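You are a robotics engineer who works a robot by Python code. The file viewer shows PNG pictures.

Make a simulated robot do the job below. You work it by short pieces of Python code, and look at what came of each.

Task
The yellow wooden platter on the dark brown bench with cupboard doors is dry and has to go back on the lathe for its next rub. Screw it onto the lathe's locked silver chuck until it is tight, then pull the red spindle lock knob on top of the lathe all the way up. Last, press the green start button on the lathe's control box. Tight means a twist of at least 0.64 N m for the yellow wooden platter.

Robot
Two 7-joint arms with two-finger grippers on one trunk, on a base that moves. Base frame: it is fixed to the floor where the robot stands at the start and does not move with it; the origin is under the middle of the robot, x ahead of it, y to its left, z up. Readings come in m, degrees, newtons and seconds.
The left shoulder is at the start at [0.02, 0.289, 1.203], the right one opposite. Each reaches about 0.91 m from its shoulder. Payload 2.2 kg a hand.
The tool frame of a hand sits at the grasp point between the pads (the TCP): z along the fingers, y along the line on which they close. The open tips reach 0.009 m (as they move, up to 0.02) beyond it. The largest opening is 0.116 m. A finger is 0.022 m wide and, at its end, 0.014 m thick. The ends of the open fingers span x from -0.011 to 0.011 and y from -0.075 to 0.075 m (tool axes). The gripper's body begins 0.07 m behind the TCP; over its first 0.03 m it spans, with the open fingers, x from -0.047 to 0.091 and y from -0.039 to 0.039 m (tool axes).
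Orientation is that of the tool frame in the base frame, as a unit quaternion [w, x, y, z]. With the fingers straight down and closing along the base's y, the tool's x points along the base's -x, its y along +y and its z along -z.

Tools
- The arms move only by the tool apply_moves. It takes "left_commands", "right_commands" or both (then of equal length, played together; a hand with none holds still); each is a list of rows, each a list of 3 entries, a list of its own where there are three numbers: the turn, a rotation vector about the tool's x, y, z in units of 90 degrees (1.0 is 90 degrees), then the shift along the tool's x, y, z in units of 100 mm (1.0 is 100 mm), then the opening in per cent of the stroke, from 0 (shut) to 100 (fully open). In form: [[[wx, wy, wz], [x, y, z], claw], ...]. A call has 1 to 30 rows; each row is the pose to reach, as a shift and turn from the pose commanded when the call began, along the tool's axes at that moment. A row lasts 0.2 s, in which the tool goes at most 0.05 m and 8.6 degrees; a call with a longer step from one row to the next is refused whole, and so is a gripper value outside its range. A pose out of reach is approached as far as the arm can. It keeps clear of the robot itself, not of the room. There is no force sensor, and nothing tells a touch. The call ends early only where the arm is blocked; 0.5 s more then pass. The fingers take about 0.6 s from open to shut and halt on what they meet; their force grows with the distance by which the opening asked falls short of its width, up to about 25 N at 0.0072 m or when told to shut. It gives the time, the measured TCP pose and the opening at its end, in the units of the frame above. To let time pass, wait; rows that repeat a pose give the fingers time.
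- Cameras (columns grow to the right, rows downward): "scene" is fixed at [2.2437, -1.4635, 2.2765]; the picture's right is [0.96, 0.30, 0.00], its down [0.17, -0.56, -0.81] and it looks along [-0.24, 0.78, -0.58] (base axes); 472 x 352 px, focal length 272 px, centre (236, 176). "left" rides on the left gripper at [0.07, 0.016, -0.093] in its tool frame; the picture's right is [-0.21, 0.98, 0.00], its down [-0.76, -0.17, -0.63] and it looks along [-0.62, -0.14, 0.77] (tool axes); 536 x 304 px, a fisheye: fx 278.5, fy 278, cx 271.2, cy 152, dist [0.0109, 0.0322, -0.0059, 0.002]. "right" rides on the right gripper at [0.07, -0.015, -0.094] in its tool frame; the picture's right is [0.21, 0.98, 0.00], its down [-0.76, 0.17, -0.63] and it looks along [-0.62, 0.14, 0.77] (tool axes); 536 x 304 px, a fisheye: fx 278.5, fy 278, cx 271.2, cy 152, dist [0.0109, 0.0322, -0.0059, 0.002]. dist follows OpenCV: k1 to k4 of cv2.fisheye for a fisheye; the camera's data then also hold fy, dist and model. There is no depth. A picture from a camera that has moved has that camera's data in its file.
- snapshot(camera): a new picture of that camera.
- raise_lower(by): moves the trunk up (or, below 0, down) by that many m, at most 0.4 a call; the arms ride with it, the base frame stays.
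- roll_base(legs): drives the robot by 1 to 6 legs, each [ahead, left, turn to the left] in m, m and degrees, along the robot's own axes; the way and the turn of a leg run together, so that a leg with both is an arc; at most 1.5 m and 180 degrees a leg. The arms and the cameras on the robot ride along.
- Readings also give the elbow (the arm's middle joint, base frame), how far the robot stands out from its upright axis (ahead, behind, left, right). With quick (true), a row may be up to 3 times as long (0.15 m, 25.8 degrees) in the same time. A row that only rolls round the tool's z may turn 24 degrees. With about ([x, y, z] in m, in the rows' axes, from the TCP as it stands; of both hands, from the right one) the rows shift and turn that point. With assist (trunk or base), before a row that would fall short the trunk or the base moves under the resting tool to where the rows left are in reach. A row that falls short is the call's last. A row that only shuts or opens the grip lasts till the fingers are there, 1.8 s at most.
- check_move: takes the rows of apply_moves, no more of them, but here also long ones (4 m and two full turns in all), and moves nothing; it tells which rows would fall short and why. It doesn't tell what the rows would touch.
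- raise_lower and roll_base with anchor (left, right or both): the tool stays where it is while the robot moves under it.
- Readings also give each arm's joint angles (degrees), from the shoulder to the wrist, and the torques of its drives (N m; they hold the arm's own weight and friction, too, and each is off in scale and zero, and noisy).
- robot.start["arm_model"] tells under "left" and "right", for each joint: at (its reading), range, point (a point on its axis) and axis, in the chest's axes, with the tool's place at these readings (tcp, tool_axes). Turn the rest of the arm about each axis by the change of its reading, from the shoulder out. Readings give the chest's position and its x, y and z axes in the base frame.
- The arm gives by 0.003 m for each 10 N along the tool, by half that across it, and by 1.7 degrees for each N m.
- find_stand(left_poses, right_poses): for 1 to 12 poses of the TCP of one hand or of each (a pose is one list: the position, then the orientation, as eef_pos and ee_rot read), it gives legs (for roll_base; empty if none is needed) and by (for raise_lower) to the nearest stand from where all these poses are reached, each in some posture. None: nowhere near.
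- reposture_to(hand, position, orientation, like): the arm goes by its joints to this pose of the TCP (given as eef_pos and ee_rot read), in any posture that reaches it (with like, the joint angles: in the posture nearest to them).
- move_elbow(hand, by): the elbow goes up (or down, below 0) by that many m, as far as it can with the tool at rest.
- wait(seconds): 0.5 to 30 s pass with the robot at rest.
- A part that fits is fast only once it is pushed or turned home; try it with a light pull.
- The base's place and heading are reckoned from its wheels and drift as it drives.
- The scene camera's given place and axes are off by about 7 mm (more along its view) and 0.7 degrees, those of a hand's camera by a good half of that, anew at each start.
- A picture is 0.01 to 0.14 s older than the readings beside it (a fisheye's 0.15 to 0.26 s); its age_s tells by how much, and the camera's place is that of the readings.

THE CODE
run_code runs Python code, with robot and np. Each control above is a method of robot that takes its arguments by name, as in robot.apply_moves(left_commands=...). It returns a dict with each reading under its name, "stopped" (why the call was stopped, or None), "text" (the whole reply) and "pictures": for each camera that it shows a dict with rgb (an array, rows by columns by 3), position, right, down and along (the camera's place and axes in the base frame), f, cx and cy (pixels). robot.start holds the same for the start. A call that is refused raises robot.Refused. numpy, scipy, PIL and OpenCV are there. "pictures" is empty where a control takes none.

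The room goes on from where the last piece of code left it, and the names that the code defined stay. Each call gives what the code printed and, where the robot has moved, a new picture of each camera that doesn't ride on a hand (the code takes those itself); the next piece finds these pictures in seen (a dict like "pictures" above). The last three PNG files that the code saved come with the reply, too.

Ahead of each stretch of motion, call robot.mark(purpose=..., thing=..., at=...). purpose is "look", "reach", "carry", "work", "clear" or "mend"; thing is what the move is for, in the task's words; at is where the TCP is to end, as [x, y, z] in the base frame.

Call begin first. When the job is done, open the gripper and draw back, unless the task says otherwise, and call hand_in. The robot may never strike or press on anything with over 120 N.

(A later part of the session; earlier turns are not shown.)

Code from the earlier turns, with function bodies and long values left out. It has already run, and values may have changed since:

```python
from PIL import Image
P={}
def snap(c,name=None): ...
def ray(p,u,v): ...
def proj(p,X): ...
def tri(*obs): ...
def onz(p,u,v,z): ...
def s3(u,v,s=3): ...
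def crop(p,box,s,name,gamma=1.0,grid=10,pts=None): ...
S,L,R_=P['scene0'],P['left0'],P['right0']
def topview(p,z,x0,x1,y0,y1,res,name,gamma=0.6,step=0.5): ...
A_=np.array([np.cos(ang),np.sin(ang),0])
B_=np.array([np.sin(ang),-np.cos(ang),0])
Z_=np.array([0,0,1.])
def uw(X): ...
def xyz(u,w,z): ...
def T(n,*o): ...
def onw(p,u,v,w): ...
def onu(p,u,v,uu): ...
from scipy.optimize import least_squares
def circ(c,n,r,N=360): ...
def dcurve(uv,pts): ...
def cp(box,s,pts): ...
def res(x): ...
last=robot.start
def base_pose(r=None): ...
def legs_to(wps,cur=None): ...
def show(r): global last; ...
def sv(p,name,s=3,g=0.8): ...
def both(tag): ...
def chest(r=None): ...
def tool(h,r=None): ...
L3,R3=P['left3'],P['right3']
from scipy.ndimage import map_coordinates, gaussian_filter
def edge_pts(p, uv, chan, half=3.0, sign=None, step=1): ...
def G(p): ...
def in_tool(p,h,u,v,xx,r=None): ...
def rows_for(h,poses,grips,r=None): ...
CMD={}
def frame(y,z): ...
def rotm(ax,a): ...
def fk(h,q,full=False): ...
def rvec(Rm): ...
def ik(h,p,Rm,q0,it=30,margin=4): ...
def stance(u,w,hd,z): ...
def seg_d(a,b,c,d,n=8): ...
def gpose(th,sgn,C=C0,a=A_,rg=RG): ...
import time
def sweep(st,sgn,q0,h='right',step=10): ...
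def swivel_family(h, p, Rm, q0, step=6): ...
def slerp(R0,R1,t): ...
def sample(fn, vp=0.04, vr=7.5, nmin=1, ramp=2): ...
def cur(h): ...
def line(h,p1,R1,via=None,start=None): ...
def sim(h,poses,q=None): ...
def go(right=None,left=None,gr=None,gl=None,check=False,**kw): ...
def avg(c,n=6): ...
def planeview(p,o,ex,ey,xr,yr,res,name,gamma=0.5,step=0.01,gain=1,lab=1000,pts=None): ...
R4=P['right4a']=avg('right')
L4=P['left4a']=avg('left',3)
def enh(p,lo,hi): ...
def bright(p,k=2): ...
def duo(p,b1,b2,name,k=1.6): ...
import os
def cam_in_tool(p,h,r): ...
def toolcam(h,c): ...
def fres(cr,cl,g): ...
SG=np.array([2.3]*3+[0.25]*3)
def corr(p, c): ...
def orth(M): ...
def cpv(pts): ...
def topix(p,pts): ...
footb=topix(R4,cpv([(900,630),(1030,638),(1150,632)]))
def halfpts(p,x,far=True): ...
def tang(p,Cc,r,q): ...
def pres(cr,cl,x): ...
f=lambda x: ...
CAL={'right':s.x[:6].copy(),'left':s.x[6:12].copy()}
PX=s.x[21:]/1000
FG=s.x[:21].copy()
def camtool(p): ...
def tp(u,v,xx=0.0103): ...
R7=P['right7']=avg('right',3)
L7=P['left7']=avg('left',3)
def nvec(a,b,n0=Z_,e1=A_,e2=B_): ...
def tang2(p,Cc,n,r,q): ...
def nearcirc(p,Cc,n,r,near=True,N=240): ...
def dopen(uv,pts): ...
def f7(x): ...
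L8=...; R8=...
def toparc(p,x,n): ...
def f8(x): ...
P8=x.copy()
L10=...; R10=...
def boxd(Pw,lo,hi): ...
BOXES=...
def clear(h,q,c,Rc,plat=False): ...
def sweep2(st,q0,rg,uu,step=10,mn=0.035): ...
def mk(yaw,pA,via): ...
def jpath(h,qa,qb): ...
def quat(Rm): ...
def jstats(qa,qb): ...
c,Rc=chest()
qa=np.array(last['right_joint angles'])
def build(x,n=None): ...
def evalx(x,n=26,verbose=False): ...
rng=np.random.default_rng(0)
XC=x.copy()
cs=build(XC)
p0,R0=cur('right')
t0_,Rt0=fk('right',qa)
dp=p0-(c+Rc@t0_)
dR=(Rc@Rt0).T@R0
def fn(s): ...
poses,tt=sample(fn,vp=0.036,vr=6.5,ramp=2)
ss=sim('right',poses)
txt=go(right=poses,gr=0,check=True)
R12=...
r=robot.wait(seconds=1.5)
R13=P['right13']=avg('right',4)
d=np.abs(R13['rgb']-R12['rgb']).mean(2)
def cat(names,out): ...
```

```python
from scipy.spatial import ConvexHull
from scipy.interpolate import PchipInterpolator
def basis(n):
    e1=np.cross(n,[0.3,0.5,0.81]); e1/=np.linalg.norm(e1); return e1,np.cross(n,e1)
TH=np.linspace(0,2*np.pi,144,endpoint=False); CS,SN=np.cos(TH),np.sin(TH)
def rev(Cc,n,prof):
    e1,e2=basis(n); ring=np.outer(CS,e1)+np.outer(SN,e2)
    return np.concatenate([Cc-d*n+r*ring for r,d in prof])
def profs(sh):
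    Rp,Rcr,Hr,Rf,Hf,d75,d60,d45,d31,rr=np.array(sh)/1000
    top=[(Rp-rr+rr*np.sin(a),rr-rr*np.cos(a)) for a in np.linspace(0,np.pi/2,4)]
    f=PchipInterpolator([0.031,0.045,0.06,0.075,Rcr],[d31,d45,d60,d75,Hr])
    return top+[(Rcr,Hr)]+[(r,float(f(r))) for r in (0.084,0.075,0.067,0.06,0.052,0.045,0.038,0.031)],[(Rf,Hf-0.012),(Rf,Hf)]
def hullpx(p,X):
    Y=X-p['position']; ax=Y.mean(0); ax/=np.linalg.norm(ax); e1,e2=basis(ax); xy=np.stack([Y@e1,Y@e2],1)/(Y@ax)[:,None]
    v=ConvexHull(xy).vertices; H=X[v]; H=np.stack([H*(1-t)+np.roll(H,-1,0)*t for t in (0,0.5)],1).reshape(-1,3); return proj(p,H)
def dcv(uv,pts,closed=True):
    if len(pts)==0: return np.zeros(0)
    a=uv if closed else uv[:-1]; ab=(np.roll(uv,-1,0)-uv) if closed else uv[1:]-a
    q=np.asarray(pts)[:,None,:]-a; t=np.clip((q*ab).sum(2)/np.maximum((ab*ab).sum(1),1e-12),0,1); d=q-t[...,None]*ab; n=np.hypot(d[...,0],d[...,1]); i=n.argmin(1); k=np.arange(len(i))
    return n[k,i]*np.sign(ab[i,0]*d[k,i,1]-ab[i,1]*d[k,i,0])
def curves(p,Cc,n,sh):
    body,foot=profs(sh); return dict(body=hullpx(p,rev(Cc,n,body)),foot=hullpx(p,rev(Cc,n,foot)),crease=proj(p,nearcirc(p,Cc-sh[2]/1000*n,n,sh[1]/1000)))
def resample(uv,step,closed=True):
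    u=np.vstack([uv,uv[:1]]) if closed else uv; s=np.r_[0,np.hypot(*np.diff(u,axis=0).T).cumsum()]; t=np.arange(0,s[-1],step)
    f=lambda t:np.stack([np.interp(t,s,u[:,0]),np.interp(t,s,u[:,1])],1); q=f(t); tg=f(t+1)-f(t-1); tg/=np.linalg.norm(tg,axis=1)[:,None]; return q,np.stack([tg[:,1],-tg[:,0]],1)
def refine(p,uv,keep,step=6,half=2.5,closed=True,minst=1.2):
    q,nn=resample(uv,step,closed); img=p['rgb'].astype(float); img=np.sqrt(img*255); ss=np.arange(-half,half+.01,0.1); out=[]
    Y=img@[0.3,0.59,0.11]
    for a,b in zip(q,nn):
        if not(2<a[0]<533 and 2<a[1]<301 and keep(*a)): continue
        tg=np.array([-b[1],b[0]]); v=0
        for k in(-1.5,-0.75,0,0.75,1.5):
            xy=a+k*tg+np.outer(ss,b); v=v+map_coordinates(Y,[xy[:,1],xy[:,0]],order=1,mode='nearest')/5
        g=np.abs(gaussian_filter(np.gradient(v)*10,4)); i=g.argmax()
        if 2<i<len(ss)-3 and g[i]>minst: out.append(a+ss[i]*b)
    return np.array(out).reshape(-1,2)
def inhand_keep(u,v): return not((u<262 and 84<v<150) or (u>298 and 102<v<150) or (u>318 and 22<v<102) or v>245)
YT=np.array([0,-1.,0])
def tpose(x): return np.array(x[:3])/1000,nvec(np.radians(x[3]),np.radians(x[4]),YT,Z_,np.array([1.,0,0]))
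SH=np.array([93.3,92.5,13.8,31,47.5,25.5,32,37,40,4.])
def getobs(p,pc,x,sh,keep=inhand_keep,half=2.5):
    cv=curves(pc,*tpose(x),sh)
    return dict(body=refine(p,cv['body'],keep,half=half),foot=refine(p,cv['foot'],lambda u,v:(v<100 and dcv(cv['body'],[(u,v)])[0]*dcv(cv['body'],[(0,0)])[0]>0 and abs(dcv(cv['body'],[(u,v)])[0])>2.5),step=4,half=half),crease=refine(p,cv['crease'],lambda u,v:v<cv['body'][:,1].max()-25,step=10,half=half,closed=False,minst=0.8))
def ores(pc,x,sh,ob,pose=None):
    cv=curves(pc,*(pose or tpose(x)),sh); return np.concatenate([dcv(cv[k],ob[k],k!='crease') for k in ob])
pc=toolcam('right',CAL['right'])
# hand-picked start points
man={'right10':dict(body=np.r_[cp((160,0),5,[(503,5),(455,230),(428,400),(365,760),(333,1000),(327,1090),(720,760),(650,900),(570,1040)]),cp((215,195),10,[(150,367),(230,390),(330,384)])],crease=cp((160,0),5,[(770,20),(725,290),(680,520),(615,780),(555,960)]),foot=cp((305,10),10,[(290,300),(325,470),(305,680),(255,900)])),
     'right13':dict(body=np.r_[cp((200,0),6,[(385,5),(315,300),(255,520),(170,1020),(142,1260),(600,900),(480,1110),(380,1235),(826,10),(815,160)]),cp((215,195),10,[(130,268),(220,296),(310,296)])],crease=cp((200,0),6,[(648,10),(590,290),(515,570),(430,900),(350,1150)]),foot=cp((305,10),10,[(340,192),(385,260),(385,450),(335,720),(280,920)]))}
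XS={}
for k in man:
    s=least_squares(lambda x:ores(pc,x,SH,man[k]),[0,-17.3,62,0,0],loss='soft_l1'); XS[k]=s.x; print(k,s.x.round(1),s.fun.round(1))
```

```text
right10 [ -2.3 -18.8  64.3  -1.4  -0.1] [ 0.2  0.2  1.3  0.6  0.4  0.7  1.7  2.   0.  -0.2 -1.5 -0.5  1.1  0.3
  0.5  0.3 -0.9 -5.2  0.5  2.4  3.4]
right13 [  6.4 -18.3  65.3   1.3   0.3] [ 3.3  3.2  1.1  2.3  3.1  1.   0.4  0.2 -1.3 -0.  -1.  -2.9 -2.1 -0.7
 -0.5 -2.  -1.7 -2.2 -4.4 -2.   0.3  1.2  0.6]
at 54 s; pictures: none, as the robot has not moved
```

```python
def wpose(x): return xyz(*(np.array(x[:3])/1000)),nvec(np.radians(x[3]),np.radians(x[4]))
def t2w(p,x):
    pt,Rt=camtool(p); Cc,n=tpose(x); Cw=pt+Rt@Cc; n=Rt@n; return np.r_[Cw@A_*1000,Cw@B_*1000,Cw[2]*1000,np.degrees(np.arctan2(n@A_,n[2])),np.degrees(np.arctan2(n@B_,n[2]))]
ST={'A':np.r_[PX[:3]*1000,0,0],'B':np.array([1750.6,2364.8,902.1,13.4,0]),'C':np.r_[P8[:3]*1000,0,0],'D':t2w(R10,XS['right10'])}
views=[('A',R3),('A',L4),('A',R4),('B',R7),('B',L7),('C',R8),('C',L8),('D',R10),('D',L10)]
def wobs(p,pose,sh,keep,half,parts):
    cv=curves(corr(p,CAL[p['hand']]),*pose,sh); o={}
    o['body']=refine(p,cv['body'],keep,half=half,step=8 if parts else 6,minst=2)
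    if 'c' in parts: o['crease']=refine(p,cv['crease'],lambda u,v:v<cv['body'][:,1].max()-25,step=12,half=half,closed=False,minst=0.8)
    return o
OB=[]
for st,p in views:
    pose=wpose(ST[st]); ctr=proj(corr(p,CAL[p['hand']]),pose[0])[0]
    if p is R3: o=wobs(p,pose,SH,lambda u,v:v>ctr[1]-8 and u<ctr[0]+25,2,'')
    elif p['hand']=='left': o=wobs(p,pose,SH,lambda u,v:(v-ctr[1])>0.6*(u-ctr[0])-4 and v>ctr[1]-8,2,'')
    elif p is R4: o=wobs(p,pose,SH,lambda u,v:(u<272 and v<130) or (v>100 and u>252),2,'c'); o['foot']=np.r_[footb]
    elif p is R7: o=wobs(p,pose,SH,lambda u,v:(u<290 and v<84) or (v>155 and not(u<247 and v>178)),2.5,'c'); o['foot']=cp((310,10),10,[(350,264),(385,290),(380,480),(320,690),(250,900)])
    elif p is R8: o=wobs(p,pose,SH,lambda u,v:(u<262 and v<125) or (u>246),2.5,'c')
    else: o=wobs(p,pose,SH,inhand_keep,2.5,'c'); o['foot']=man['right10']['foot'][1:]
    OB.append(o); print(st,{k:len(v) for k,v in o.items()})
obE=getobs(R13,pc,XS['right13'],SH,half=4); obE['foot']=man['right13']['foot']; print({k:len(v) for k,v in obE.items()})
SH0=SH.copy(); SHS=np.array([1.5,1.5,2,3,3,3,3,3,3,2])
def unpack(x):
    return x[:6],x[6:12],x[12:21],x[21:31],{'A':np.r_[x[31:34],0,0],'B':x[34:39],'C':np.r_[x[39:41],x[33],0,0],'D':x[41:46]},x[46:51],x[51:].reshape(-1,3)
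def fj(x,parts=False):
    cr,cl,g,sh,S_,xe,nz=unpack(x); out=[fres(cr,cl,g),cr/SG,cl/SG,[(g[1]-19.5)/1.5,(g[5]-9.5)/1.5],(sh-SH0)/SHS,nz.ravel()/0.6]
    for (st,p),o,d in zip(views,OB,nz):
        q=corr(p,cr if p['hand']=='right' else cl); q['position']=q['position']+d/1000; out.append(ores(q,None,sh,o,wpose(S_[st]))/0.7)
    out.append(ores(toolcam('right',cr),xe,sh,obE)/0.7)
    return out if parts else np.concatenate(out)
x0=np.r_[FG,SH,ST['A'][:3],ST['B'],ST['C'][:2],ST['D'],XS['right13'],np.zeros(3*len(views))]
t0=time.time(); s=least_squares(fj,x0,loss='soft_l1',max_nfev=14,diff_step=None); print(time.time()-t0)
cr,cl,g,sh,S_,xe,nz=unpack(s.x); print(cr.round(2),cl.round(2),g.round(1),sh.round(1),xe.round(1)); print({k:v.round(1) for k,v in S_.items()}); print(nz.round(1).tolist())
for o in fj(s.x,True)[6:]: print((np.array(o)*0.7).round(1).tolist())
sd=np.sqrt(np.diag(np.linalg.inv(s.jac.T@s.jac))); print(sd[:12].round(2),sd[21:31].round(2),sd[46:51].round(2))
```

```text
A {'body': 14}
A {'body': 13}
A {'body': 20, 'crease': 10, 'foot': 3}
B {'body': 16, 'crease': 14, 'foot': 5}
B {'body': 12}
C {'body': 38, 'crease': 14}
C {'body': 13}
D {'body': 33, 'crease': 18, 'foot': 3}
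D {'body': 8}
{'body': 34, 'foot': 5, 'crease': 20}
40.57826471328735
[ 0.45 -3.94 -1.82  0.16 -0.21 -0.23] [-1.18  1.27 -0.11  0.21  0.02  0.19] [ 25.4  19.2  29.6 -20.2  64.1  10.2  51.1 -27.2  10.4] [94.2 91.8 13.6 34.8 43.5 24.2 30.  35.4 37.8  6.4] [  4.3 -14.   66.6   3.9  -0. ]
{'A': array([1740.1, 2368. ,  895.6,    0. ,    0. ]), 'B': array([1.7461e+03, 2.3659e+03, 9.0530e+02, 1.1900e+01, 5.0000e-01]), 'C': array([1667.7, 2363.9,  895.6,    0. ,    0. ]), 'D': array([ 1.6701e+03,  2.3643e+03,  9.3620e+02, -4.0000e-01,  1.0000e-01])}
[[-0.1, 0.1, 0.0], [0.0, -0.2, 0.0], [0.0, 0.1, -0.6], [-0.1, 0.3, -0.2], [0.1, -0.3, 0.2], [0.1, -0.1, 0.8], [-0.1, 0.1, -0.1], [0.0, -0.3, 0.0], [-0.0, 0.3, -0.0]]
[-0.1, 0.1, 0.1, 0.1, 0.2, 0.0, 0.1, -0.0, -0.0, -0.2, 0.0, -0.1, -0.1, -0.2]
[-0.0, -0.2, -0.2, 0.0, 0.0, -0.2, -0.1, -0.0, 0.1, 0.1, 0.3, 0.2, 0.4]
[0.3, -0.6, -0.7, 0.5, -0.4, 0.2, 0.1, -0.1, 0.3, 0.2, -0.1, -0.1, -0.2, -0.4, -0.0, -0.1, -0.4, -0.1, -0.1, -0.2, 0.3, -0.3, 0.0, -0.2, 0.0, -0.2, -0.2, 0.1, 0.0, 0.0, -0.5, -0.3, 0.1]
[0.2, 3.3, -0.1, -0.8, 1.5, -0.0, -0.5, -0.6, -1.0, -1.5, -0.6, -1.3, -0.1, 0.3, -0.4, 0.4, 0.5, 0.4, 0.5, 0.4, 0.2, 0.4, -0.1, 0.2, -0.2, 0.2, 0.1, 0.1, 0.2, 0.3, 2.6, 0.0, -1.0, -0.0, -0.2]
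[-0.5, -0.3, -0.0, -0.1, 0.1, 0.1, 0.1, 0.1, 0.1, 0.2, 0.4, 0.9]
[-0.4, -0.3, 0.5, 0.0, -0.3, 0.3, 0.2, 0.1, 0.5, 0.3, 0.2, 0.4, 0.0, -0.1, 0.2, -0.0, 0.1, -0.3, 0.1, -0.1, 0.1, 0.1, 0.2, 0.0, 0.0, 0.1, 0.2, -0.3, -0.3, -0.2, 0.3, 0.9, 0.5, 0.1, -1.7, 0.5, 2.0, -0.4, 0.2, 0.2, 0.1, -0.1, 0.2, -0.1, 0.2, -0.1, -0.1, 0.2, 0.1, -0.0, -0.2, -0.2]
[0.6, 0.2, -0.0, -0.1, 0.1, 0.0, -0.4, -0.2, -0.1, -0.2, 0.0, -0.0, 0.1]
[1.1, -0.1, 0.2, 0.3, -0.1, 0.1, 0.2, -0.3, -0.3, -0.2, 0.0, -0.2, 0.0, -0.1, 0.1, -0.2, -0.0, -0.1, 0.1, 0.2, 0.0, 0.3, 0.9, 1.0, -0.5, -0.2, -1.3, 0.4, -0.5, -0.6, -0.1, -0.0, -0.3, -0.4, -0.4, -0.4, -0.1, -0.2, -0.1, 0.2, -0.2, 0.1, -0.3, 0.3, 0.2, 0.1, 0.0, 0.0, 0.1, 0.3, 0.2, -0.3, 0.0, 0.4]
[0.5, 0.6, 0.5, 0.2, -0.2, -0.4, -0.4, -0.7]
[-1.3, -0.3, -0.1, 0.2, 0.2, 0.1, -0.0, -0.0, -2.7, 0.7, 0.8, 1.1, 0.5, -0.4, -0.6, 0.3, 0.3, -0.1, -0.1, -1.7, -1.1, -0.1, -0.4, 0.2, 0.8, 0.5, 0.9, 0.4, -3.4, -1.9, 1.7, 1.8, 1.3, 0.2, -1.6, -0.3, 0.3, 0.7, 0.5, 2.5, -0.1, -0.2, -0.0, -0.6, -0.2, 0.0, -0.2, -0.1, -0.4, 0.1, -0.2, 0.1, -0.1, -0.4, 0.0, -0.0, -0.1, -0.0, -0.2]
[1.05 0.35 1.54 0.09 0.16 0.1  1.03 0.43 1.5  0.09 0.15 0.14] [0.68 0.75 0.23 1.24 0.49 0.44 0.46 0.52 2.49 0.96] [1.28 0.52 1.51 0.28 0.16]
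at 54 s; pictures: none, as the robot has not moved
```

```python
CAL={'right':cr.copy(),'left':cl.copy()}; SH=sh.copy(); XE=xe.copy(); pc=toolcam('right',CAL['right'])
TIP=np.array([0,0,0.0187])
def upright(R0,com):
    d=com-TIP; d=R0@d/np.linalg.norm(d); ax=np.cross(d,Z_); return rotm(ax/np.linalg.norm(ax),np.arcsin(np.linalg.norm(ax)))@R0
p0,R0=cur('right'); COM=np.array([0.0043,0.001,0.0655]); R1=slerp(R0,upright(R0,COM),0.9); W=p0-0.208*R0[:,2]
def fn(s):
    Rs=slerp(R0,R1,s); return W+0.208*Rs[:,2],Rs
poses,tt=sample(fn,vp=0.03,vr=6,ramp=2); ss=sim('right',poses); print(len(poses),ss[-1],(R1.T@-Z_).round(2)); txt=go(right=poses,gr=0,check=True); print(txt)
if txt.startswith('every row'):
    robot.mark(purpose='carry',thing='yellow wooden platter',at=xyz(0.11,0.575,1.04).tolist())
    r=go(right=poses,gr=0)
    lg=legs_to([(1.10,1.55,52.7),(1.60,0.80,52.7),(1.62,0.15,52.7),(1.30,-0.17,40)]); print(lg)
    r=robot.roll_base(legs=lg); CMD.clear(); show(r)
    both('14'); P['left14']['hand']='left'; P['right14']['hand']='right'
```

```text
9 ([158, 8, -9, 76, -9, 98, -70], True, [1.22, 2.46, 1.52]) [-0.07  0.05 -1.  ]
every row is in reach
t 56.1 stopped None base uw [1.0338 2.1146] 52.9 chest z 1.203
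left [1.5266 1.8923 1.469 ] gap 0.1144 q [153.9, 6.7, 33.5, 46.0, -21.2, -113.3, 19.9] elbow [1.2362 1.7999 1.5211]
right [1.5563 2.5154 1.7093] gap 0.0346 q [158.8, 8.6, -9.2, 76.5, -9.3, 98.5, -70.5] elbow [1.2119 2.461  1.5279]
  right err mm(uwz) [-2.6  1.4 -0.7] rot deg(uwz) [ 0.14  0.79 -0.2 ] tau [18.34, -2.42, 0.62, -9.98, 0.23, -0.01, 0.06]
["right joints allow a turn about the tool's z of: [270.0, -130.0]"]
[[0.0672, 0.5645, -0.2], [0.5, 0.75, 0.0], [0.02, 0.65, 0.0], [-0.3542, 0.2832, -12.7]]
t 69.8 stopped None base uw [ 1.307  -0.1305] 38.6 chest z 1.2027
left [ 1.8384 -0.2276  1.4686] gap 0.1144 q [153.9, 6.8, 33.5, 46.0, -21.2, -113.3, 19.9] elbow [ 1.5821 -0.3838  1.5183]
right [1.7152 0.3852 1.7088] gap 0.0346 q [159.1, 8.5, -9.4, 76.9, -9.4, 98.1, -70.4] elbow [1.3936 0.2474 1.5289]
at 70 s; pictures: scene, l.png, r.png
```

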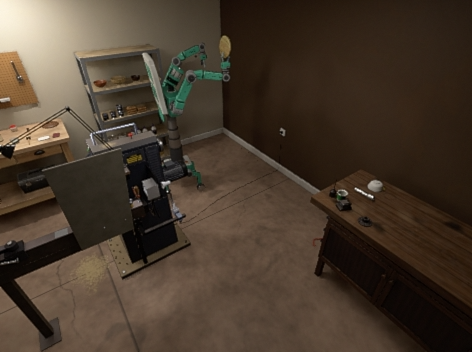

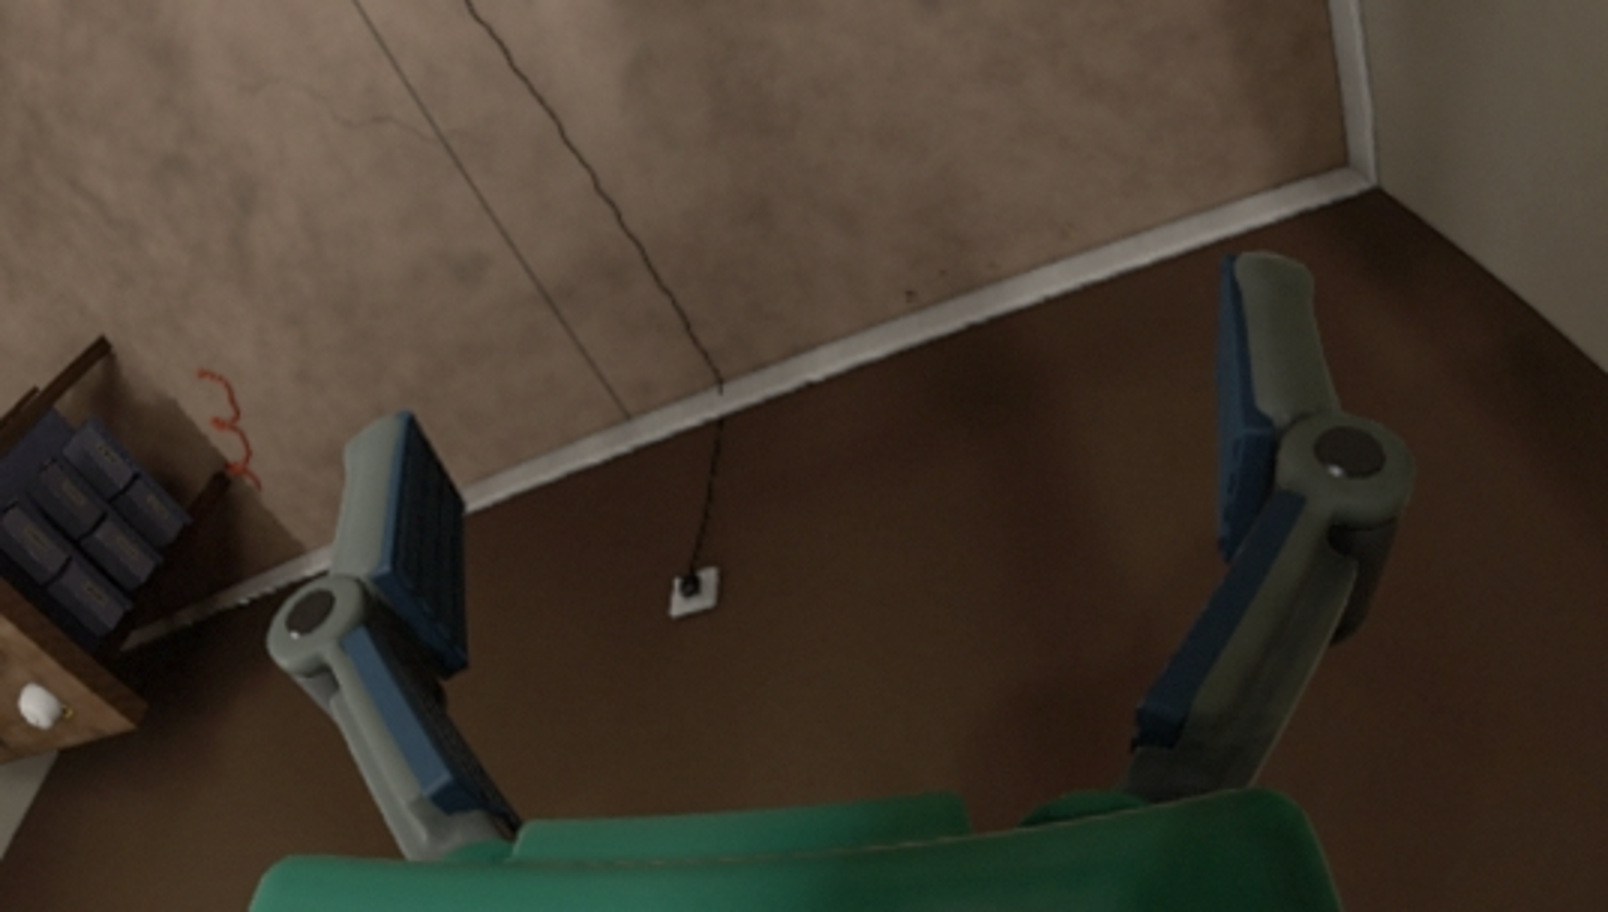

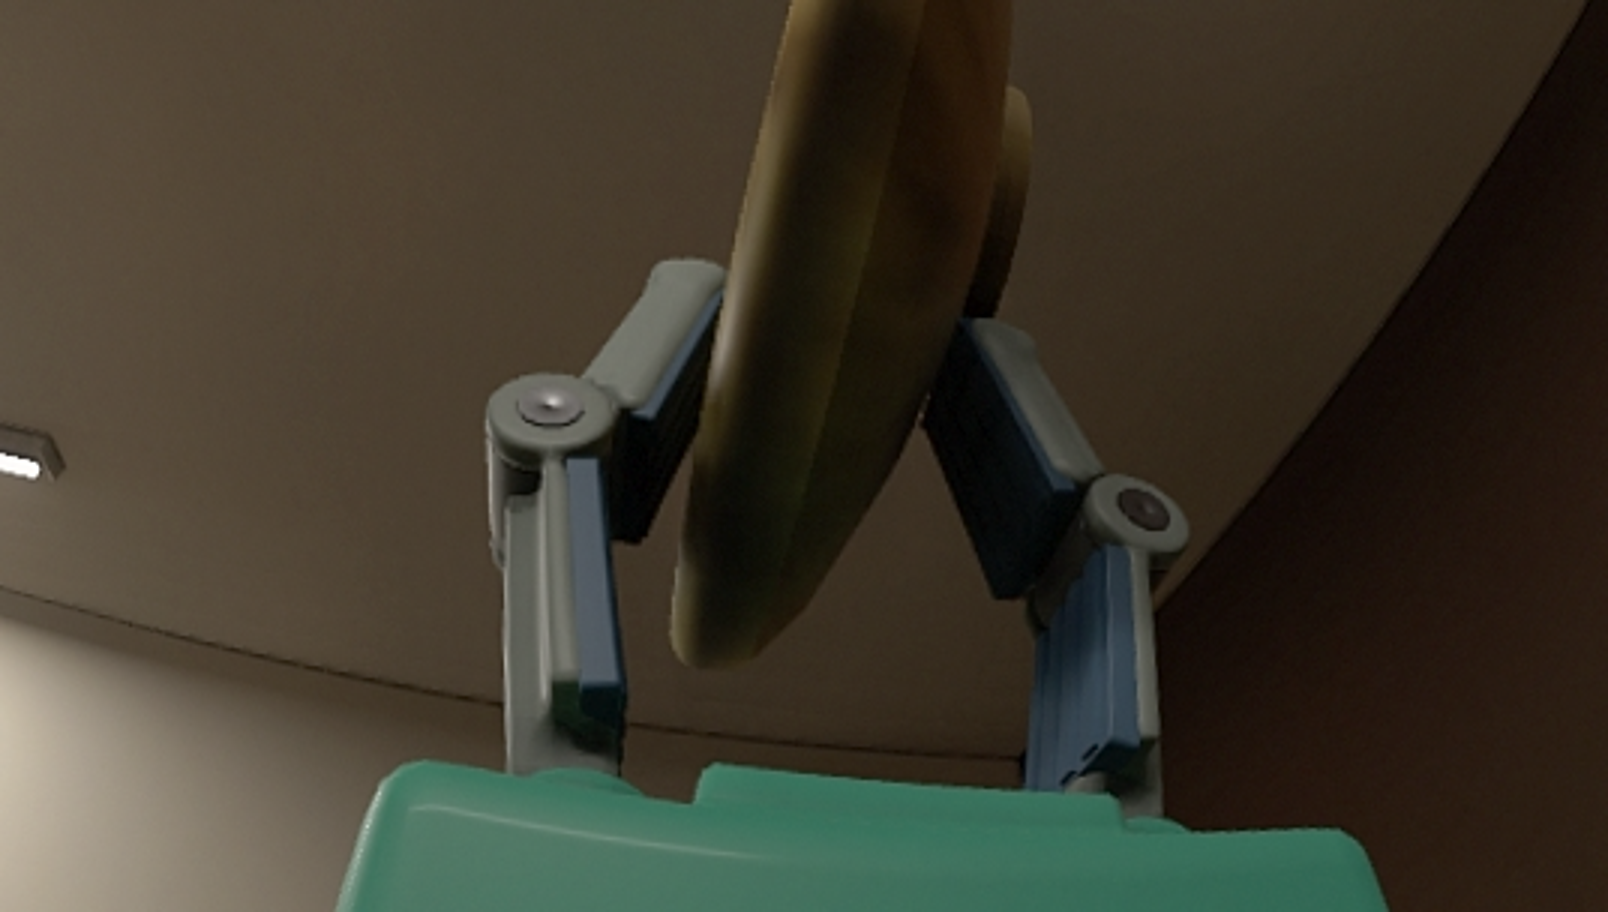

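```python
L14=corr(P['left14'],CAL['left']); R1c=corr(P['right1'],CAL['right']); L1c=corr(P['left1'],CAL['left'])
print('corner',uw(onz(L14,*s3(1348,167),0)),uw(onz(R1c,*s3(1455,540),0)))
print('joint',uw(onz(L14,*s3(630,415),0)),uw(onz(R1c,*s3(950,686),0)),uw(onz(L1c,*s3(1118,607),0)))
print('leg',uw(onz(L14,*s3(104,338),0)),uw(onz(L1c,*s3(627,670),0)))
pts=[last['left_eef_pos'],last['right_eef_pos'],last['left_elbow'],last['right_elbow']]
crop(P['scene14'],(130,25,250,200),7,'s.png',0.6,pts=proj(S,pts))
def run(h,poses,q,c,Rc,plat=False,margin=2):
    qs=[];ok=True;mc=np.ones(3);mj=0
    for p,Rm in poses:
        q2,o=ik(h,Rc.T@(p-c),Rc.T@Rm,q,15,margin=margin); ok&=o; mj=max(mj,np.abs(q2-q).max()); q=q2; qs.append(q); mc=np.minimum(mc,clear(h,q,c,Rc,plat))
    return np.array(qs),ok,mc.round(3),round(mj)
def arc(t0,t1,uu,rg,n=None):
    n=n or int(abs(t1-t0)/8)+1; return [gpose(t,1,xyz(uu,0.5746,1.105),rg=rg) for t in np.linspace(t0,t1,n+1)[1:]]
qc=np.array(last['right_joint angles'])
def descent(p0,R0,p1,R1,v1,v2):
    return lambda s:((1-s)**3*p0+3*s*(1-s)**2*v1+3*s*s*(1-s)*v2+s**3*p1,slerp(R0,R1,min(1,s*1.6)))
for us,ws,hd,z in [(0.19,-0.005,-25,1.05),(0.19,-0.005,-25,1.1),(0.19,0.03,-25,1.1),(0.25,0.02,-25,1.1),(0.25,0.02,-15,1.1),(0.19,0.03,-15,1.15),(0.25,0.05,-25,1.15)]:
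    ph=np.radians(52.7-hd); u=us+0.289*np.sin(ph)-0.016*np.cos(ph); w=ws-0.289*np.cos(ph)-0.016*np.sin(ph)
    c,Rc=stance(u,w,hd,z); t,Rt=fk('right',qc); p0=c+Rc@t; R0=Rc@Rt; p1,R1=gpose(-90,1,xyz(0.085,0.5746,1.105),rg=0.066)
    poses,_=sample(descent(p0,R0,p1,R1,xyz(0.10,0.40,p0[2]-0.08),xyz(0.07,0.42,1.05)),vp=0.035)
    q1,ok,mc,mj=run('right',poses,qc,c,Rc,True); print((us,ws,hd,z),(round(u,3),round(w,3)),'start',uw(p0),'descent',len(poses),ok,mc,mj,q1[len(q1)//2].round(),q1[-1].round())
    q=q1[-1]
    for nm,ps in [('s1',arc(-90,80,0.115,0.066)),('back',arc(80,-85,0.125,0.088)),('s2',arc(-85,80,0.13,0.088))]:
        qq,ok,mc,mj=run('right',ps,q,c,Rc); q=qq[-1]; print('    ',nm,ok,mc,mj,qq[len(qq)//2].round(),q.round())
```

```text
corner [ 2.7011 -1.0749  0.    ] [ 2.6362 -1.124   0.    ]
joint [2.5998 0.6465 0.    ] [2.6077 0.6151 0.    ] [2.6194 0.6074 0.    ]
leg [1.6636 1.8661 0.    ] [1.7299 1.8697 0.    ]
(0.19, -0.005, -25, 1.05) (np.float64(0.469), np.float64(-0.082)) start [0.1875 0.4981 1.5628] descent 20 True [0.048 0.061 0.236] 16 [142.  63.  23. 108. -75. 113. -53.] [ 70.  51.  87.  63. -93. 113. -25.]
     s1 True [0.081 0.048 0.246] 17 [  93.   89.  100.  136.   18.   61. -102.] [ 122.   48.   91.   64.   94.  113. -151.]
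     back True [0.101 0.053 0.222] 18 [104.  90.  80. 141.  -2.  63. -90.] [ 71.  51.  79.  71. -90. 113. -33.]
     s2 True [0.075 0.049 0.219] 18 [  99.   89.   94.  140.   16.   65. -100.] [ 126.   45.   87.   61.   97.  113. -151.]
(0.19, -0.005, -25, 1.1) (np.float64(0.469), np.float64(-0.082)) start [0.1875 0.4981 1.6128] descent 21 True [0.044 0.067 0.236] 18 [140.  64.  24. 109. -77. 113. -56.] [  59.   47.   99.   56. -100.  113.  -21.]
     s1 True [0.081 0.048 0.244] 17 [ 73.  90. 110. 137.   7.  60. -94.] [ 111.   52.  102.   72.   88.  113. -148.]
     back True [0.101 0.053 0.22 ] 18 [ 86.  90.  88. 141. -14.  64. -82.] [ 61.  47.  91.  63. -96. 113. -29.]
     s2 True [0.075 0.049 0.217] 18 [ 79.  90. 103. 141.   4.  64. -92.] [ 116.   50.   97.   70.   91.  113. -147.]
(0.19, 0.03, -25, 1.1) (np.float64(0.469), np.float64(-0.047)) start [0.1875 0.5331 1.6128] descent 21 True [0.013 0.062 0.235] 22 [148.  65.  18. 115. -78. 113. -60.] [  56.   53.  101.   67. -103.  113.  -28.]
     s1 False [0.081 0.048 0.221] 18 [ 64.  94. 119. 142.   7.  61. -92.] [ 114.   57.   99.   81.   93.  113. -143.]
     back False [0.101 0.053 0.216] 23 [ 68.  93. 103. 142. -17.  62. -79.] [  55.   52.   97.   74. -102.  111.  -35.]
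     s2 False [0.075 0.049 0.214] 22 [ 47.  93. 135. 142.   5.  61. -90.] [ 119.   54.   95.   80.   96.  113. -142.]
(0.25, 0.02, -25, 1.1) (np.float64(0.529), np.float64(-0.057)) start [0.2475 0.5231 1.6128] descent 22 False [0.044 0.052 0.237] 23 [154.  68.   9. 110. -78. 113. -50.] [  53.   54.  106.   60. -101.  113.  -17.]
     s1 True [0.081 0.048 0.259] 20 [ 54. 105. 124. 138.   3.  47. -83.] [ 115.   60.   97.   75.   90.  113. -152.]
     back True [0.101 0.053 0.238] 22 [103. 104.  72. 141. -14.  51. -84.] [ 55.  55.  96.  68. -98. 113. -26.]
     s2 False [0.075 0.049 0.237] 21 [ 63. 105. 116. 142.   1.  51. -84.] [ 121.   58.   92.   74.   94.  113. -151.]
(0.25, 0.02, -15, 1.1) (np.float64(0.511), np.float64(-0.104)) start [0.3349 0.5159 1.6128] descent 23 False [0.053 0.027 0.236] 35 [167.  97.  22. 112. -95.  79. -57.] [ 168.  114.   -5.   74. -108.   97.  -34.]
     s1 False [0.081 0.048 0.269] 26 [ 116.  113.   74.  138.   14.   50. -109.] [ 126.   68.   86.   75.   90.  113. -152.]
     back False [0.101 0.053 0.249] 29 [ 128.  120.   57.  141.   -5.   48. -105.] [ 168.  118.   -7.   78. -109.   92.  -39.]
     s2 False [0.075 0.05  0.248] 23 [ 117.  114.   73.  142.   11.   53. -108.] [ 133.   66.   78.   74.   94.  112. -151.]
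(0.19, 0.03, -15, 1.15) (np.float64(0.451), np.float64(-0.094)) start [0.2749 0.5259 1.6628] descent 24 False [0.045 0.053 0.235] 41 [160.  80.   7. 116. -88. 104. -62.] [  36.   53.  127.   59. -111.  112.  -22.]
     s1 False [0.081 0.048 0.237] 20 [ 23. 112. 138. 142. -11.  64. -62.] [ 105.   69.  106.   87.   87.  113. -141.]
     back False [0.098 0.053 0.232] 23 [ 66. 101.  92. 142. -29.  69. -69.] [  39.   54.  116.   65. -107.  113.  -30.]
     s2 False [0.075 0.049 0.229] 22 [ 23. 109. 137. 142. -14.  66. -63.] [ 114.   67.   98.   86.   91.  113. -139.]
(0.25, 0.05, -25, 1.15) (np.float64(0.529), np.float64(-0.027)) start [0.2475 0.5531 1.6628] descent 24 False [0.023 0.054 0.236] 32 [157.  77.   9. 115. -86. 108. -54.] [  39.   51.  122.   60. -111.  113.  -17.]
     s1 False [0.081 0.048 0.24 ] 30 [ 27. 114. 133. 142. -19.  53. -58.] [ 102.   67.  110.   89.   89.  113. -146.]
     back False [0.101 0.053 0.238] 26 [ 81. 105.  78. 142. -34.  54. -67.] [  41.   53.  112.   67. -108.  113.  -25.]
     s2 False [0.075 0.049 0.236] 28 [ 28. 113. 130. 142. -24.  54. -56.] [ 110.   65.  102.   88.   92.  113. -144.]
at 70 s; pictures: s.png
```

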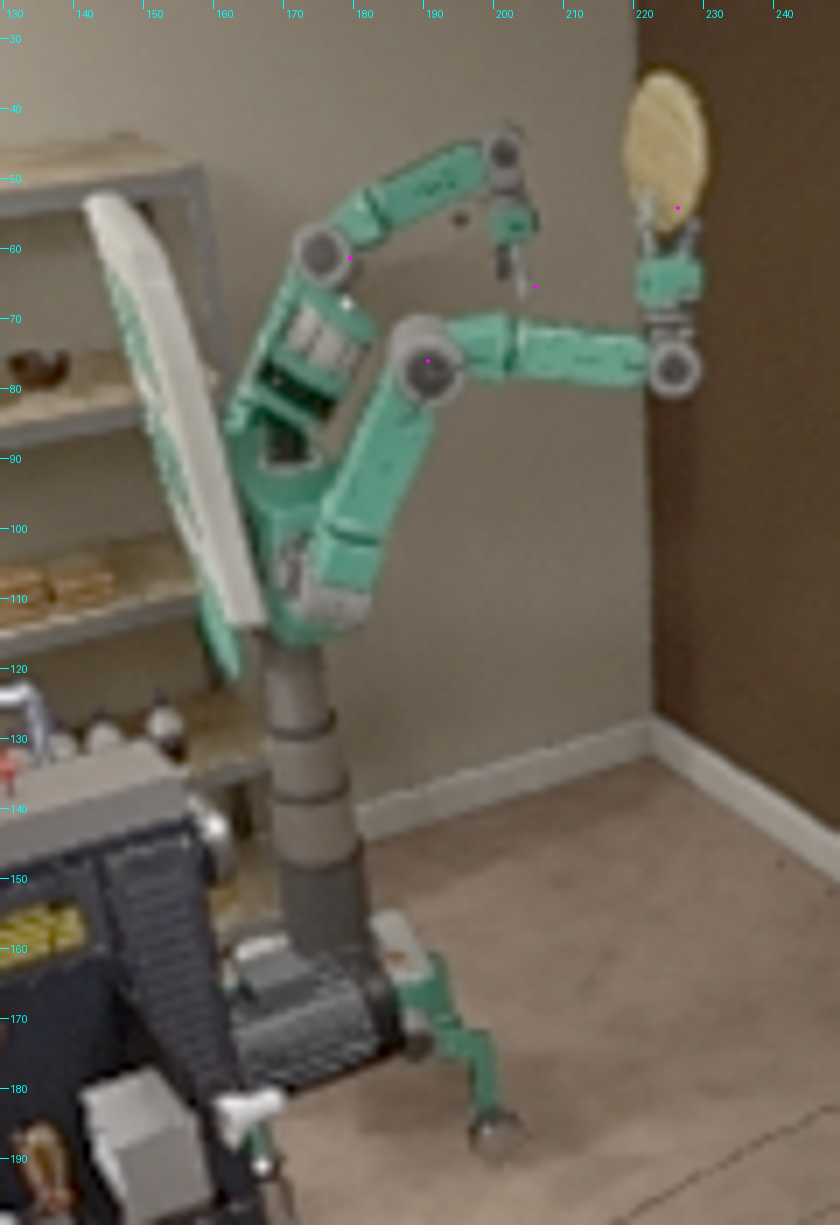

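```python
def mkst(us,ws,hd,z):
    ph=np.radians(52.7-hd); return (us+0.289*np.sin(ph)-0.016*np.cos(ph),ws-0.289*np.cos(ph)-0.016*np.sin(ph),hd,z)
for us in (0.02,0.08,0.14):
  for ws in (-0.04,-0.01):
    for hd in (-37,-25):
      for z in (1.05,1.12):
        st=mkst(us,ws,hd,z); c,Rc=stance(*st); p1,R1=gpose(-88,1,xyz(0.11,0.5746,1.105),rg=0.066)
        q,ok=ik('right',Rc.T@(p1-c),Rc.T@R1,[65,35,85,55,-95,113,-30],60,margin=2); q0_=q.copy(); txt=''; allok=ok; mcs=np.ones(3); mjs=0; mid=None
        for nm,ps in [('s1',arc(-88,82,0.115,0.066)),('back',arc(82,-80,0.125,0.088)),('s2',arc(-80,80,0.13,0.088)),('back',arc(80,-80,0.13,0.088)),('s3',arc(-80,80,0.135,0.088))]:
            qq,ok,mc,mj=run('right',ps,q,c,Rc); q=qq[-1]; allok&=ok; mcs=np.minimum(mcs,mc); mjs=max(mjs,mj); mid=qq[len(qq)//2]
        print((us,ws,hd,z),np.round(st[:2],2),allok,mcs,mjs,q0_.round().astype(int),mid.round().astype(int),q.round().astype(int))
```

```text
(0.02, -0.04, -37, 1.05) [ 0.31 -0.06] True [0.075 0.046 0.158] 16 [ 72  19  85  55 -97 107 -38] [101  42  92 131  16  90 -92] [ 116   11  103   45   90  113 -144]
(0.02, -0.04, -37, 1.12) [ 0.31 -0.06] True [0.075 0.046 0.156] 16 [ 66  12  85  42 -97 112 -32] [ 82  42  99 133   2  91 -96] [ 105   17  112   60   82  113 -137]
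(0.02, -0.04, -25, 1.05) [ 0.3  -0.12] True [0.075 0.046 0.191] 16 [ 72  30  87  55 -95 108 -38] [105  54  87 131  16  89 -91] [ 118   22   97   45   90  113 -144]
(0.02, -0.04, -25, 1.12) [ 0.3  -0.12] True [0.075 0.046 0.189] 16 [ 65  23  88  41 -96 113 -32] [ 85  54  96 133   3  91 -94] [ 107   28  108   60   82  113 -137]
(0.02, -0.01, -37, 1.05) [ 0.31 -0.03] True [0.075 0.046 0.128] 14 [ 72  23  84  66 -98 107 -45] [100  43  94 136  17  94 -92] [ 117   17  102   57   95  113 -137]
(0.02, -0.01, -37, 1.12) [ 0.31 -0.03] True [0.064 0.046 0.126] 14 [  66   18   84   55 -100  112  -40] [ 84  43  96 138   3  96 -94] [ 106   21  110   69   88  113 -131]
(0.02, -0.01, -25, 1.05) [ 0.3  -0.09] True [0.075 0.046 0.161] 14 [ 72  35  85  66 -96 108 -45] [101  54  93 136  16  95 -93] [ 120   27   96   57   95  113 -137]
(0.02, -0.01, -25, 1.12) [ 0.3  -0.09] True [0.064 0.046 0.159] 14 [ 64  29  88  55 -99 113 -40] [ 82  54  99 138   2  96 -95] [ 108   32  106   69   88  113 -131]
(0.08, -0.04, -37, 1.05) [ 0.37 -0.06] True [0.075 0.046 0.172] 15 [ 72  25  85  57 -96 107 -34] [ 97  53  96 134  16  82 -96] [ 117   19  101   49   92  113 -147]
(0.08, -0.04, -37, 1.12) [ 0.37 -0.06] True [0.075 0.046 0.17 ] 16 [ 66  19  85  45 -96 113 -28] [ 86  54  95 135   4  82 -94] [ 109   25  104   63   89  110 -140]
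(0.08, -0.04, -25, 1.05) [ 0.36 -0.12] True [0.075 0.046 0.203] 15 [ 71  36  87  57 -94 108 -34] [104  65  88 134  17  82 -95] [ 120   29   94   49   92  113 -147]
(0.08, -0.04, -25, 1.12) [ 0.36 -0.12] True [0.075 0.046 0.201] 16 [ 64  30  90  45 -96 113 -28] [ 81  65 100 135   4  82 -95] [ 107   35  107   63   84  113 -141]
(0.08, -0.01, -37, 1.05) [ 0.37 -0.03] True [0.075 0.046 0.144] 15 [ 72  30  84  68 -98 108 -40] [101  55  93 139  18  86 -93] [ 118   24  100   60   96  113 -141]
(0.08, -0.01, -37, 1.12) [ 0.37 -0.03] True [0.072 0.046 0.142] 15 [  65   25   86   57 -101  113  -35] [ 82  55  99 141   4  87 -95] [ 106   28  109   72   89  113 -135]
(0.08, -0.01, -25, 1.05) [ 0.36 -0.09] True [0.075 0.046 0.174] 15 [ 71  41  86  68 -96 109 -40] [107  66  87 139  18  86 -93] [ 121   34   93   60   96  113 -141]
(0.08, -0.01, -25, 1.12) [ 0.36 -0.09] True [0.073 0.046 0.173] 15 [  62   36   91   57 -100  113  -35] [ 85  67  96 141   4  86 -93] [ 109   39  105   72   89  113 -135]
(0.14, -0.04, -37, 1.05) [ 0.43 -0.06] True [0.075 0.046 0.195] 16 [ 72  30  86  57 -95 108 -28] [102  64  91 135  18  72 -96] [ 120   25   93   50   97  110 -153]
(0.14, -0.04, -37, 1.12) [ 0.43 -0.06] True [0.075 0.046 0.194] 16 [ 65  24  87  44 -96 113 -22] [ 89  65  91 136   5  72 -92] [ 113   31   96   64   95  106 -146]
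(0.14, -0.04, -25, 1.05) [ 0.42 -0.12] True [0.075 0.046 0.224] 16 [ 71  42  87  57 -93 109 -29] [105  76  88 135  18  72 -98] [ 121   35   92   50   93  113 -152]
(0.14, -0.04, -25, 1.12) [ 0.42 -0.12] True [0.075 0.046 0.222] 16 [ 62  35  93  44 -96 113 -22] [ 80  76 101 136   5  72 -94] [ 108   41  106   64   84  113 -146]
(0.14, -0.01, -37, 1.05) [ 0.43 -0.03] True [0.075 0.046 0.169] 16 [ 72  35  85  68 -97 108 -34] [102  66  92 140  19  75 -96] [ 120   30   95   61   99  112 -146]
(0.14, -0.01, -37, 1.12) [ 0.43 -0.03] True [0.075 0.046 0.167] 16 [  64   30   88   57 -100  113  -30] [ 86  67  95 142   5  75 -93] [ 111   35  101   73   94  109 -140]
(0.14, -0.01, -25, 1.05) [ 0.42 -0.09] True [0.075 0.046 0.196] 16 [ 70  47  86  68 -95 110 -34] [111  78  83 140  19  75 -97] [ 124   40   89   61   98  112 -146]
(0.14, -0.01, -25, 1.12) [ 0.42 -0.09] True [0.075 0.046 0.195] 16 [  60   41   94   57 -100  113  -30] [ 85  79  96 142   5  75 -93] [ 110   46  103   73   89  113 -140]
at 70 s; pictures: none, as the robot has not moved
```

```python
STN=mkst(0.03,-0.03,-32,1.09); print(STN); c,Rc=stance(*STN)
ql=np.array(last['left_joint angles']); TT=xyz(0.152,0.5746,1.105)
p1,R1=gpose(-88,1,xyz(0.11,0.5746,1.105),rg=0.066); qr,ok=ik('right',Rc.T@(p1-c),Rc.T@R1,[65,35,85,55,-95,113,-30],60,margin=2)
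QS=run('right',arc(-88,82,0.135,0.088),qr,c,Rc)[0]
def segs(h,q,c,Rc):
    t,Rt,pts,_=fk(h,q,True); W=pts@Rc.T+c; t=Rc@t+c; Rt=Rc@Rt
    return [(W[1],W[3],0.055),(W[3],W[5],0.055),(W[5],t-0.07*Rt[:,2],0.05),(t-0.09*Rt[:,2],t-0.09*Rt[:,2]+0.07*Rt[:,0],0.035),(t-0.04*Rt[:,1],t+0.04*Rt[:,1],0.025)]
RS=[s_ for q in QS[::3] for s_ in segs('right',q,c,Rc)[1:]]
def lview(q,verbose=False):
    t,Rt=fk('left',q); t=c+Rc@t; Rt=Rc@Rt; pl=toolcam('left',CAL['left']); X=Rt.T@(TT-t); uv=proj(pl,X)[0]; cam=t+Rt@pl['position']; d=cam-TT; D=np.linalg.norm(d); off=np.degrees(np.arcsin(d@A_/D)); th=np.degrees(np.arctan2(d[2],-d@B_))
    sg=segs('left',q,c,Rc); dm=min(seg_d(a,b,e,f)-r-r2 for a,b,r in sg[1:] for e,f,r2 in RS); dx=min(boxd(a+np.outer(np.linspace(0,1,6),b-a),lo,hi)-r for a,b,r in sg for lo,hi in BOXES)
    cost=D*10+np.abs(q-ql).sum()*0.002+max(0,off-23)*0.2+max(0,14-off)*0.1+max(0,th-38)*0.05+max(0,0.055-dm)*50+max(0,0.05-dx)*50+max(0,uv[1]-150)*0.02+max(0,50-uv[1])*0.02+max(0,abs(uv[0]-262)-20)*0.02+max(0,-10-q[1])*0.2+max(0,np.abs(q[5])-108)*0.2+max(0,25-q[3])*0.2+max(0,q[0]-160)*0.2
    if verbose: print(q.round(),'tcp',uw(t),'cam',uw(cam),'uv',uv.round(),'D',round(D,3),'off',round(off),'th',round(th),'arms',round(dm,3),'box',round(dx,3),'z',uw(Rt[:,2]).round(2),'x',uw(Rt[:,0]).round(2))
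    return cost
x=ql.copy(); fx=lview(x); sg=8; t0=time.time()
while time.time()-t0<40:
    y=x+rng.normal(size=7)*sg*(rng.random(7)<0.6); fy=lview(y)
    if fy<fx: x,fx=y,fy; sg=min(sg*1.3,12)
    else: sg=max(sg*0.98,1)
lview(x,True); QLV=x.copy(); print(fx)
```

```text
(np.float64(0.31628650837619926), np.float64(-0.07262669494300963), -32, 1.09)
[158.  -9.  50.  54. -12. -88.  38.] tcp [0.2926 0.3637 1.3296] cam [0.3294 0.2772 1.3993] uv [242. 119.] D 0.454 off 23 th 45 arms 0.055 box 0.065 z [-0.19  0.23 -0.96] x [ 0.04 -0.97 -0.24]
5.078982504745024
at 70 s; pictures: none, as the robot has not moved
```

```python
for seed in ([135,-8,30,50,0,-45,20],[150,-8,60,70,30,-60,40],[125,-10,10,35,0,-40,0]):
    x=np.array(seed,float); fx=lview(x); sg=8; t0=time.time()
    while time.time()-t0<12:
        y=x+rng.normal(size=7)*sg*(rng.random(7)<0.6); fy=lview(y)
        if fy<fx: x,fx=y,fy; sg=min(sg*1.3,12)
        else: sg=max(sg*0.98,1)
    print(round(fx,2),end=' '); lview(x,True)
    if fx<lview(QLV): QLV=x.copy()
cH,RcH=stance(STN[0],STN[1],STN[2],1.2027); cL,RcL=stance(*STN)
qc=np.array(last['right_joint angles']); t,Rt=fk('right',qc); p0=cH+RcH@t; R0=RcH@Rt; print('start',uw(p0),uw(R0[:,1]))
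def insert_pose(th,Cw,a,xe):
    # tool pose that puts the platter's face centre at Cw with its axis along a; th: where the fingertips sit
    Ct,n=tpose(xe); rad=TIP-Ct; rad-=n*(rad@n); rad/=np.linalg.norm(rad); Ft=np.stack([-n,rad,np.cross(-n,rad)],1)
    b=np.cross(a,Z_); b/=np.linalg.norm(b); up=np.cross(b,a); e=-b*np.cos(np.radians(th))+up*np.sin(np.radians(th)); Fw=np.stack([a,e,np.cross(a,e)],1)
    Rm=Fw@Ft.T; return Cw-Rm@Ct,Rm
for um,wm,zm in [(0.03,0.36,1.56),(0.0,0.36,1.52),(0.06,0.38,1.52)]:
    pm_,Rm_=insert_pose(-88,xyz(um,wm,zm),A_,XE)
    ps,_=sample(line('right',pm_,Rm_,start=(p0,R0)),vp=0.03,vr=7); q1,ok,mc,mj=run('right',ps,qc,cH,RcH,True); print(len(ps),ok,mc,mj,q1[len(q1)//2].round(),q1[-1].round())
    pe,Re=insert_pose(-84,xyz(0.07,0.5746,1.105),A_,XE); ps0=(pm_-0.1127*Z_,Rm_)
    ps,_=sample(line('right',pe,Re,via=xyz(0.05,0.38,1.04),start=ps0),vp=0.03); q2,ok,mc,mj=run('right',ps,q1[-1],cL,RcL,True); print('   ',len(ps),ok,mc,mj,q2[len(q2)//2].round(),q2[-1].round(),uw(Re[:,2]))
```

```text
4.74 [160.   3.  53.  77.  -9. -61.  66.] tcp [0.2891 0.3649 1.2975] cam [0.3162 0.2702 1.3607] uv [242.  96.] D 0.43 off 22 th 40 arms 0.056 box 0.05 z [-0.46  0.29 -0.84] x [-0.42 -0.9  -0.09]
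5.12 [160.  -2.  54.  65. -11. -76.  44.] tcp [0.2859 0.3518 1.3348] cam [0.3322 0.2622 1.3942] uv [272. 102.] D 0.462 off 23 th 43 arms 0.055 box 0.073 z [-0.35  0.26 -0.9 ] x [-0.04 -0.96 -0.27]
5.2 [155.  -9.  45.  50.   2. -93.  46.] tcp [0.2925 0.3583 1.3255] cam [0.3284 0.2848 1.4093] uv [242. 150.] D 0.456 off 23 th 46 arms 0.055 box 0.068 z [-0.31  0.03 -0.95] x [-0.14 -0.99  0.01]
start [-0.0338  0.4691  1.7155] [ 0.2482  0.9679 -0.0389]
13 True [0.006 0.176 0.234] 11 [158.  32.  20. 103. -41. 113. -66.] [137.  48.  46. 119. -67. 113. -61.]
    17 True [0.089 0.08  0.262] 9 [  84.   49.   74.  106. -100.  113.  -64.] [ 67.  24.  89.  53. -97. 112. -35.] [-0.0672  0.0127  0.9977]
13 True [0.    0.179 0.235] 18 [156.  37.  21. 104. -47. 113. -68.] [131.  54.  46. 120. -74. 113. -60.]
    16 True [0.068 0.08  0.269] 9 [  77.   48.   78.  101. -102.  113.  -61.] [ 67.  24.  89.  53. -97. 112. -35.] [-0.0672  0.0127  0.9977]
13 True [0.004 0.126 0.234] 18 [152.  34.  26. 102. -46. 113. -71.] [124.  45.  54. 115. -74. 113. -65.]
    16 True [0.106 0.08  0.266] 9 [  78.   46.   78.  100. -102.  113.  -62.] [ 67.  24.  89.  53. -97. 112. -35.] [-0.0672  0.0127  0.9977]
at 70 s; pictures: none, as the robot has not moved
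```

```python
pm_,Rm_=insert_pose(-82,xyz(0.04,0.36,1.54),A_,XE)
c,Rc=chest(); pw=c+Rc@(RcH.T@(pm_-cH)); Rw=Rc@RcH.T@Rm_
poses,_=sample(line('right',pw,Rw),vp=0.03,vr=7); ss=sim('right',poses); print(len(poses),all(o[1] for o in ss),ss[len(ss)//2],ss[-1])
print([(R__.T@-Z_).round(2).tolist() for _,R__ in poses[::4]])
txt=go(right=poses,gr=0,check=True); print(txt)
DR=np.radians(2.55); DC=np.array([1.75,0.37])
def odo(u,w,h):
    d=np.array([u,w])-DC; e=DC+np.array([d[0]*np.cos(DR)-d[1]*np.sin(DR),d[0]*np.sin(DR)+d[1]*np.cos(DR)]); return (e[0],e[1],h-np.degrees(DR))
if txt.startswith('every row'):
    robot.mark(purpose='carry',thing='yellow wooden platter',at=xyz(0.11,0.575,1.04).tolist())
    r=go(right=poses,gr=0)
    R15=P['right15']=avg('right',2); R15['hand']='right'; crop(bright(R15,1.3),(160,0,400,270),4,'a.png',0.55)
    if r['stopped'] is None and r['right_joint angles'][2]>20:
        lg=legs_to([odo(0.85,-0.17,-20),odo(0.55,-0.13,-31)]); print(lg)
        r=robot.roll_base(legs=lg); CMD.clear(); show(r)
        both('16'); P['left16']['hand']='left'; P['right16']['hand']='right'
```

```text
13 True ([159, 30, 18, 107, -37, 114, -65], True, [1.35, 0.36, 1.49]) ([137, 48, 44, 125, -64, 114, -64], True, [1.38, 0.45, 1.38])
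[[-0.07, 0.05, -1.0], [-0.01, 0.03, -1.0], [0.04, -0.02, -1.0], [0.05, -0.07, -1.0]]
every row is in reach
t 73.6 stopped None base uw [ 1.307  -0.1303] 38.6 chest z 1.2044
left [ 1.8381 -0.2273  1.4687] gap 0.1144 q [154.0, 6.9, 33.5, 46.6, -21.2, -112.9, 20.0] elbow [ 1.5775 -0.3877  1.5205]
right [1.6298 0.2549 1.4711] gap 0.0346 q [138.2, 46.5, 43.1, 125.4, -63.3, 115.3, -64.6] elbow [1.3853 0.4444 1.3867]
  right err mm(uwz) [ 1.4 -1.7 -1.3] rot deg(uwz) [-0.24  0.1  -0.15] tau [15.67, -2.59, 10.06, -3.86, -0.2, -0.1, 0.0]
["right joints allow a turn about the tool's z of: [240.0, -100.0]"]
[[-0.3808, -0.2596, -61.15], [-0.0222, -0.3023, -11.0]]
t 78.9 stopped None base uw [ 0.5712 -0.1635] -30.4 chest z 1.2041
left [0.8476 0.303  1.4688] gap 0.1144 q [154.0, 6.8, 33.5, 46.5, -21.2, -113.0, 20.0] elbow [0.9077 0.0042 1.5226]
right [0.3237 0.2765 1.4715] gap 0.0346 q [138.1, 46.5, 43.2, 125.2, -63.3, 115.6, -64.5] elbow [0.0637 0.1148 1.3891]
at 79 s; pictures: scene, a.png, l.png, r.png
```

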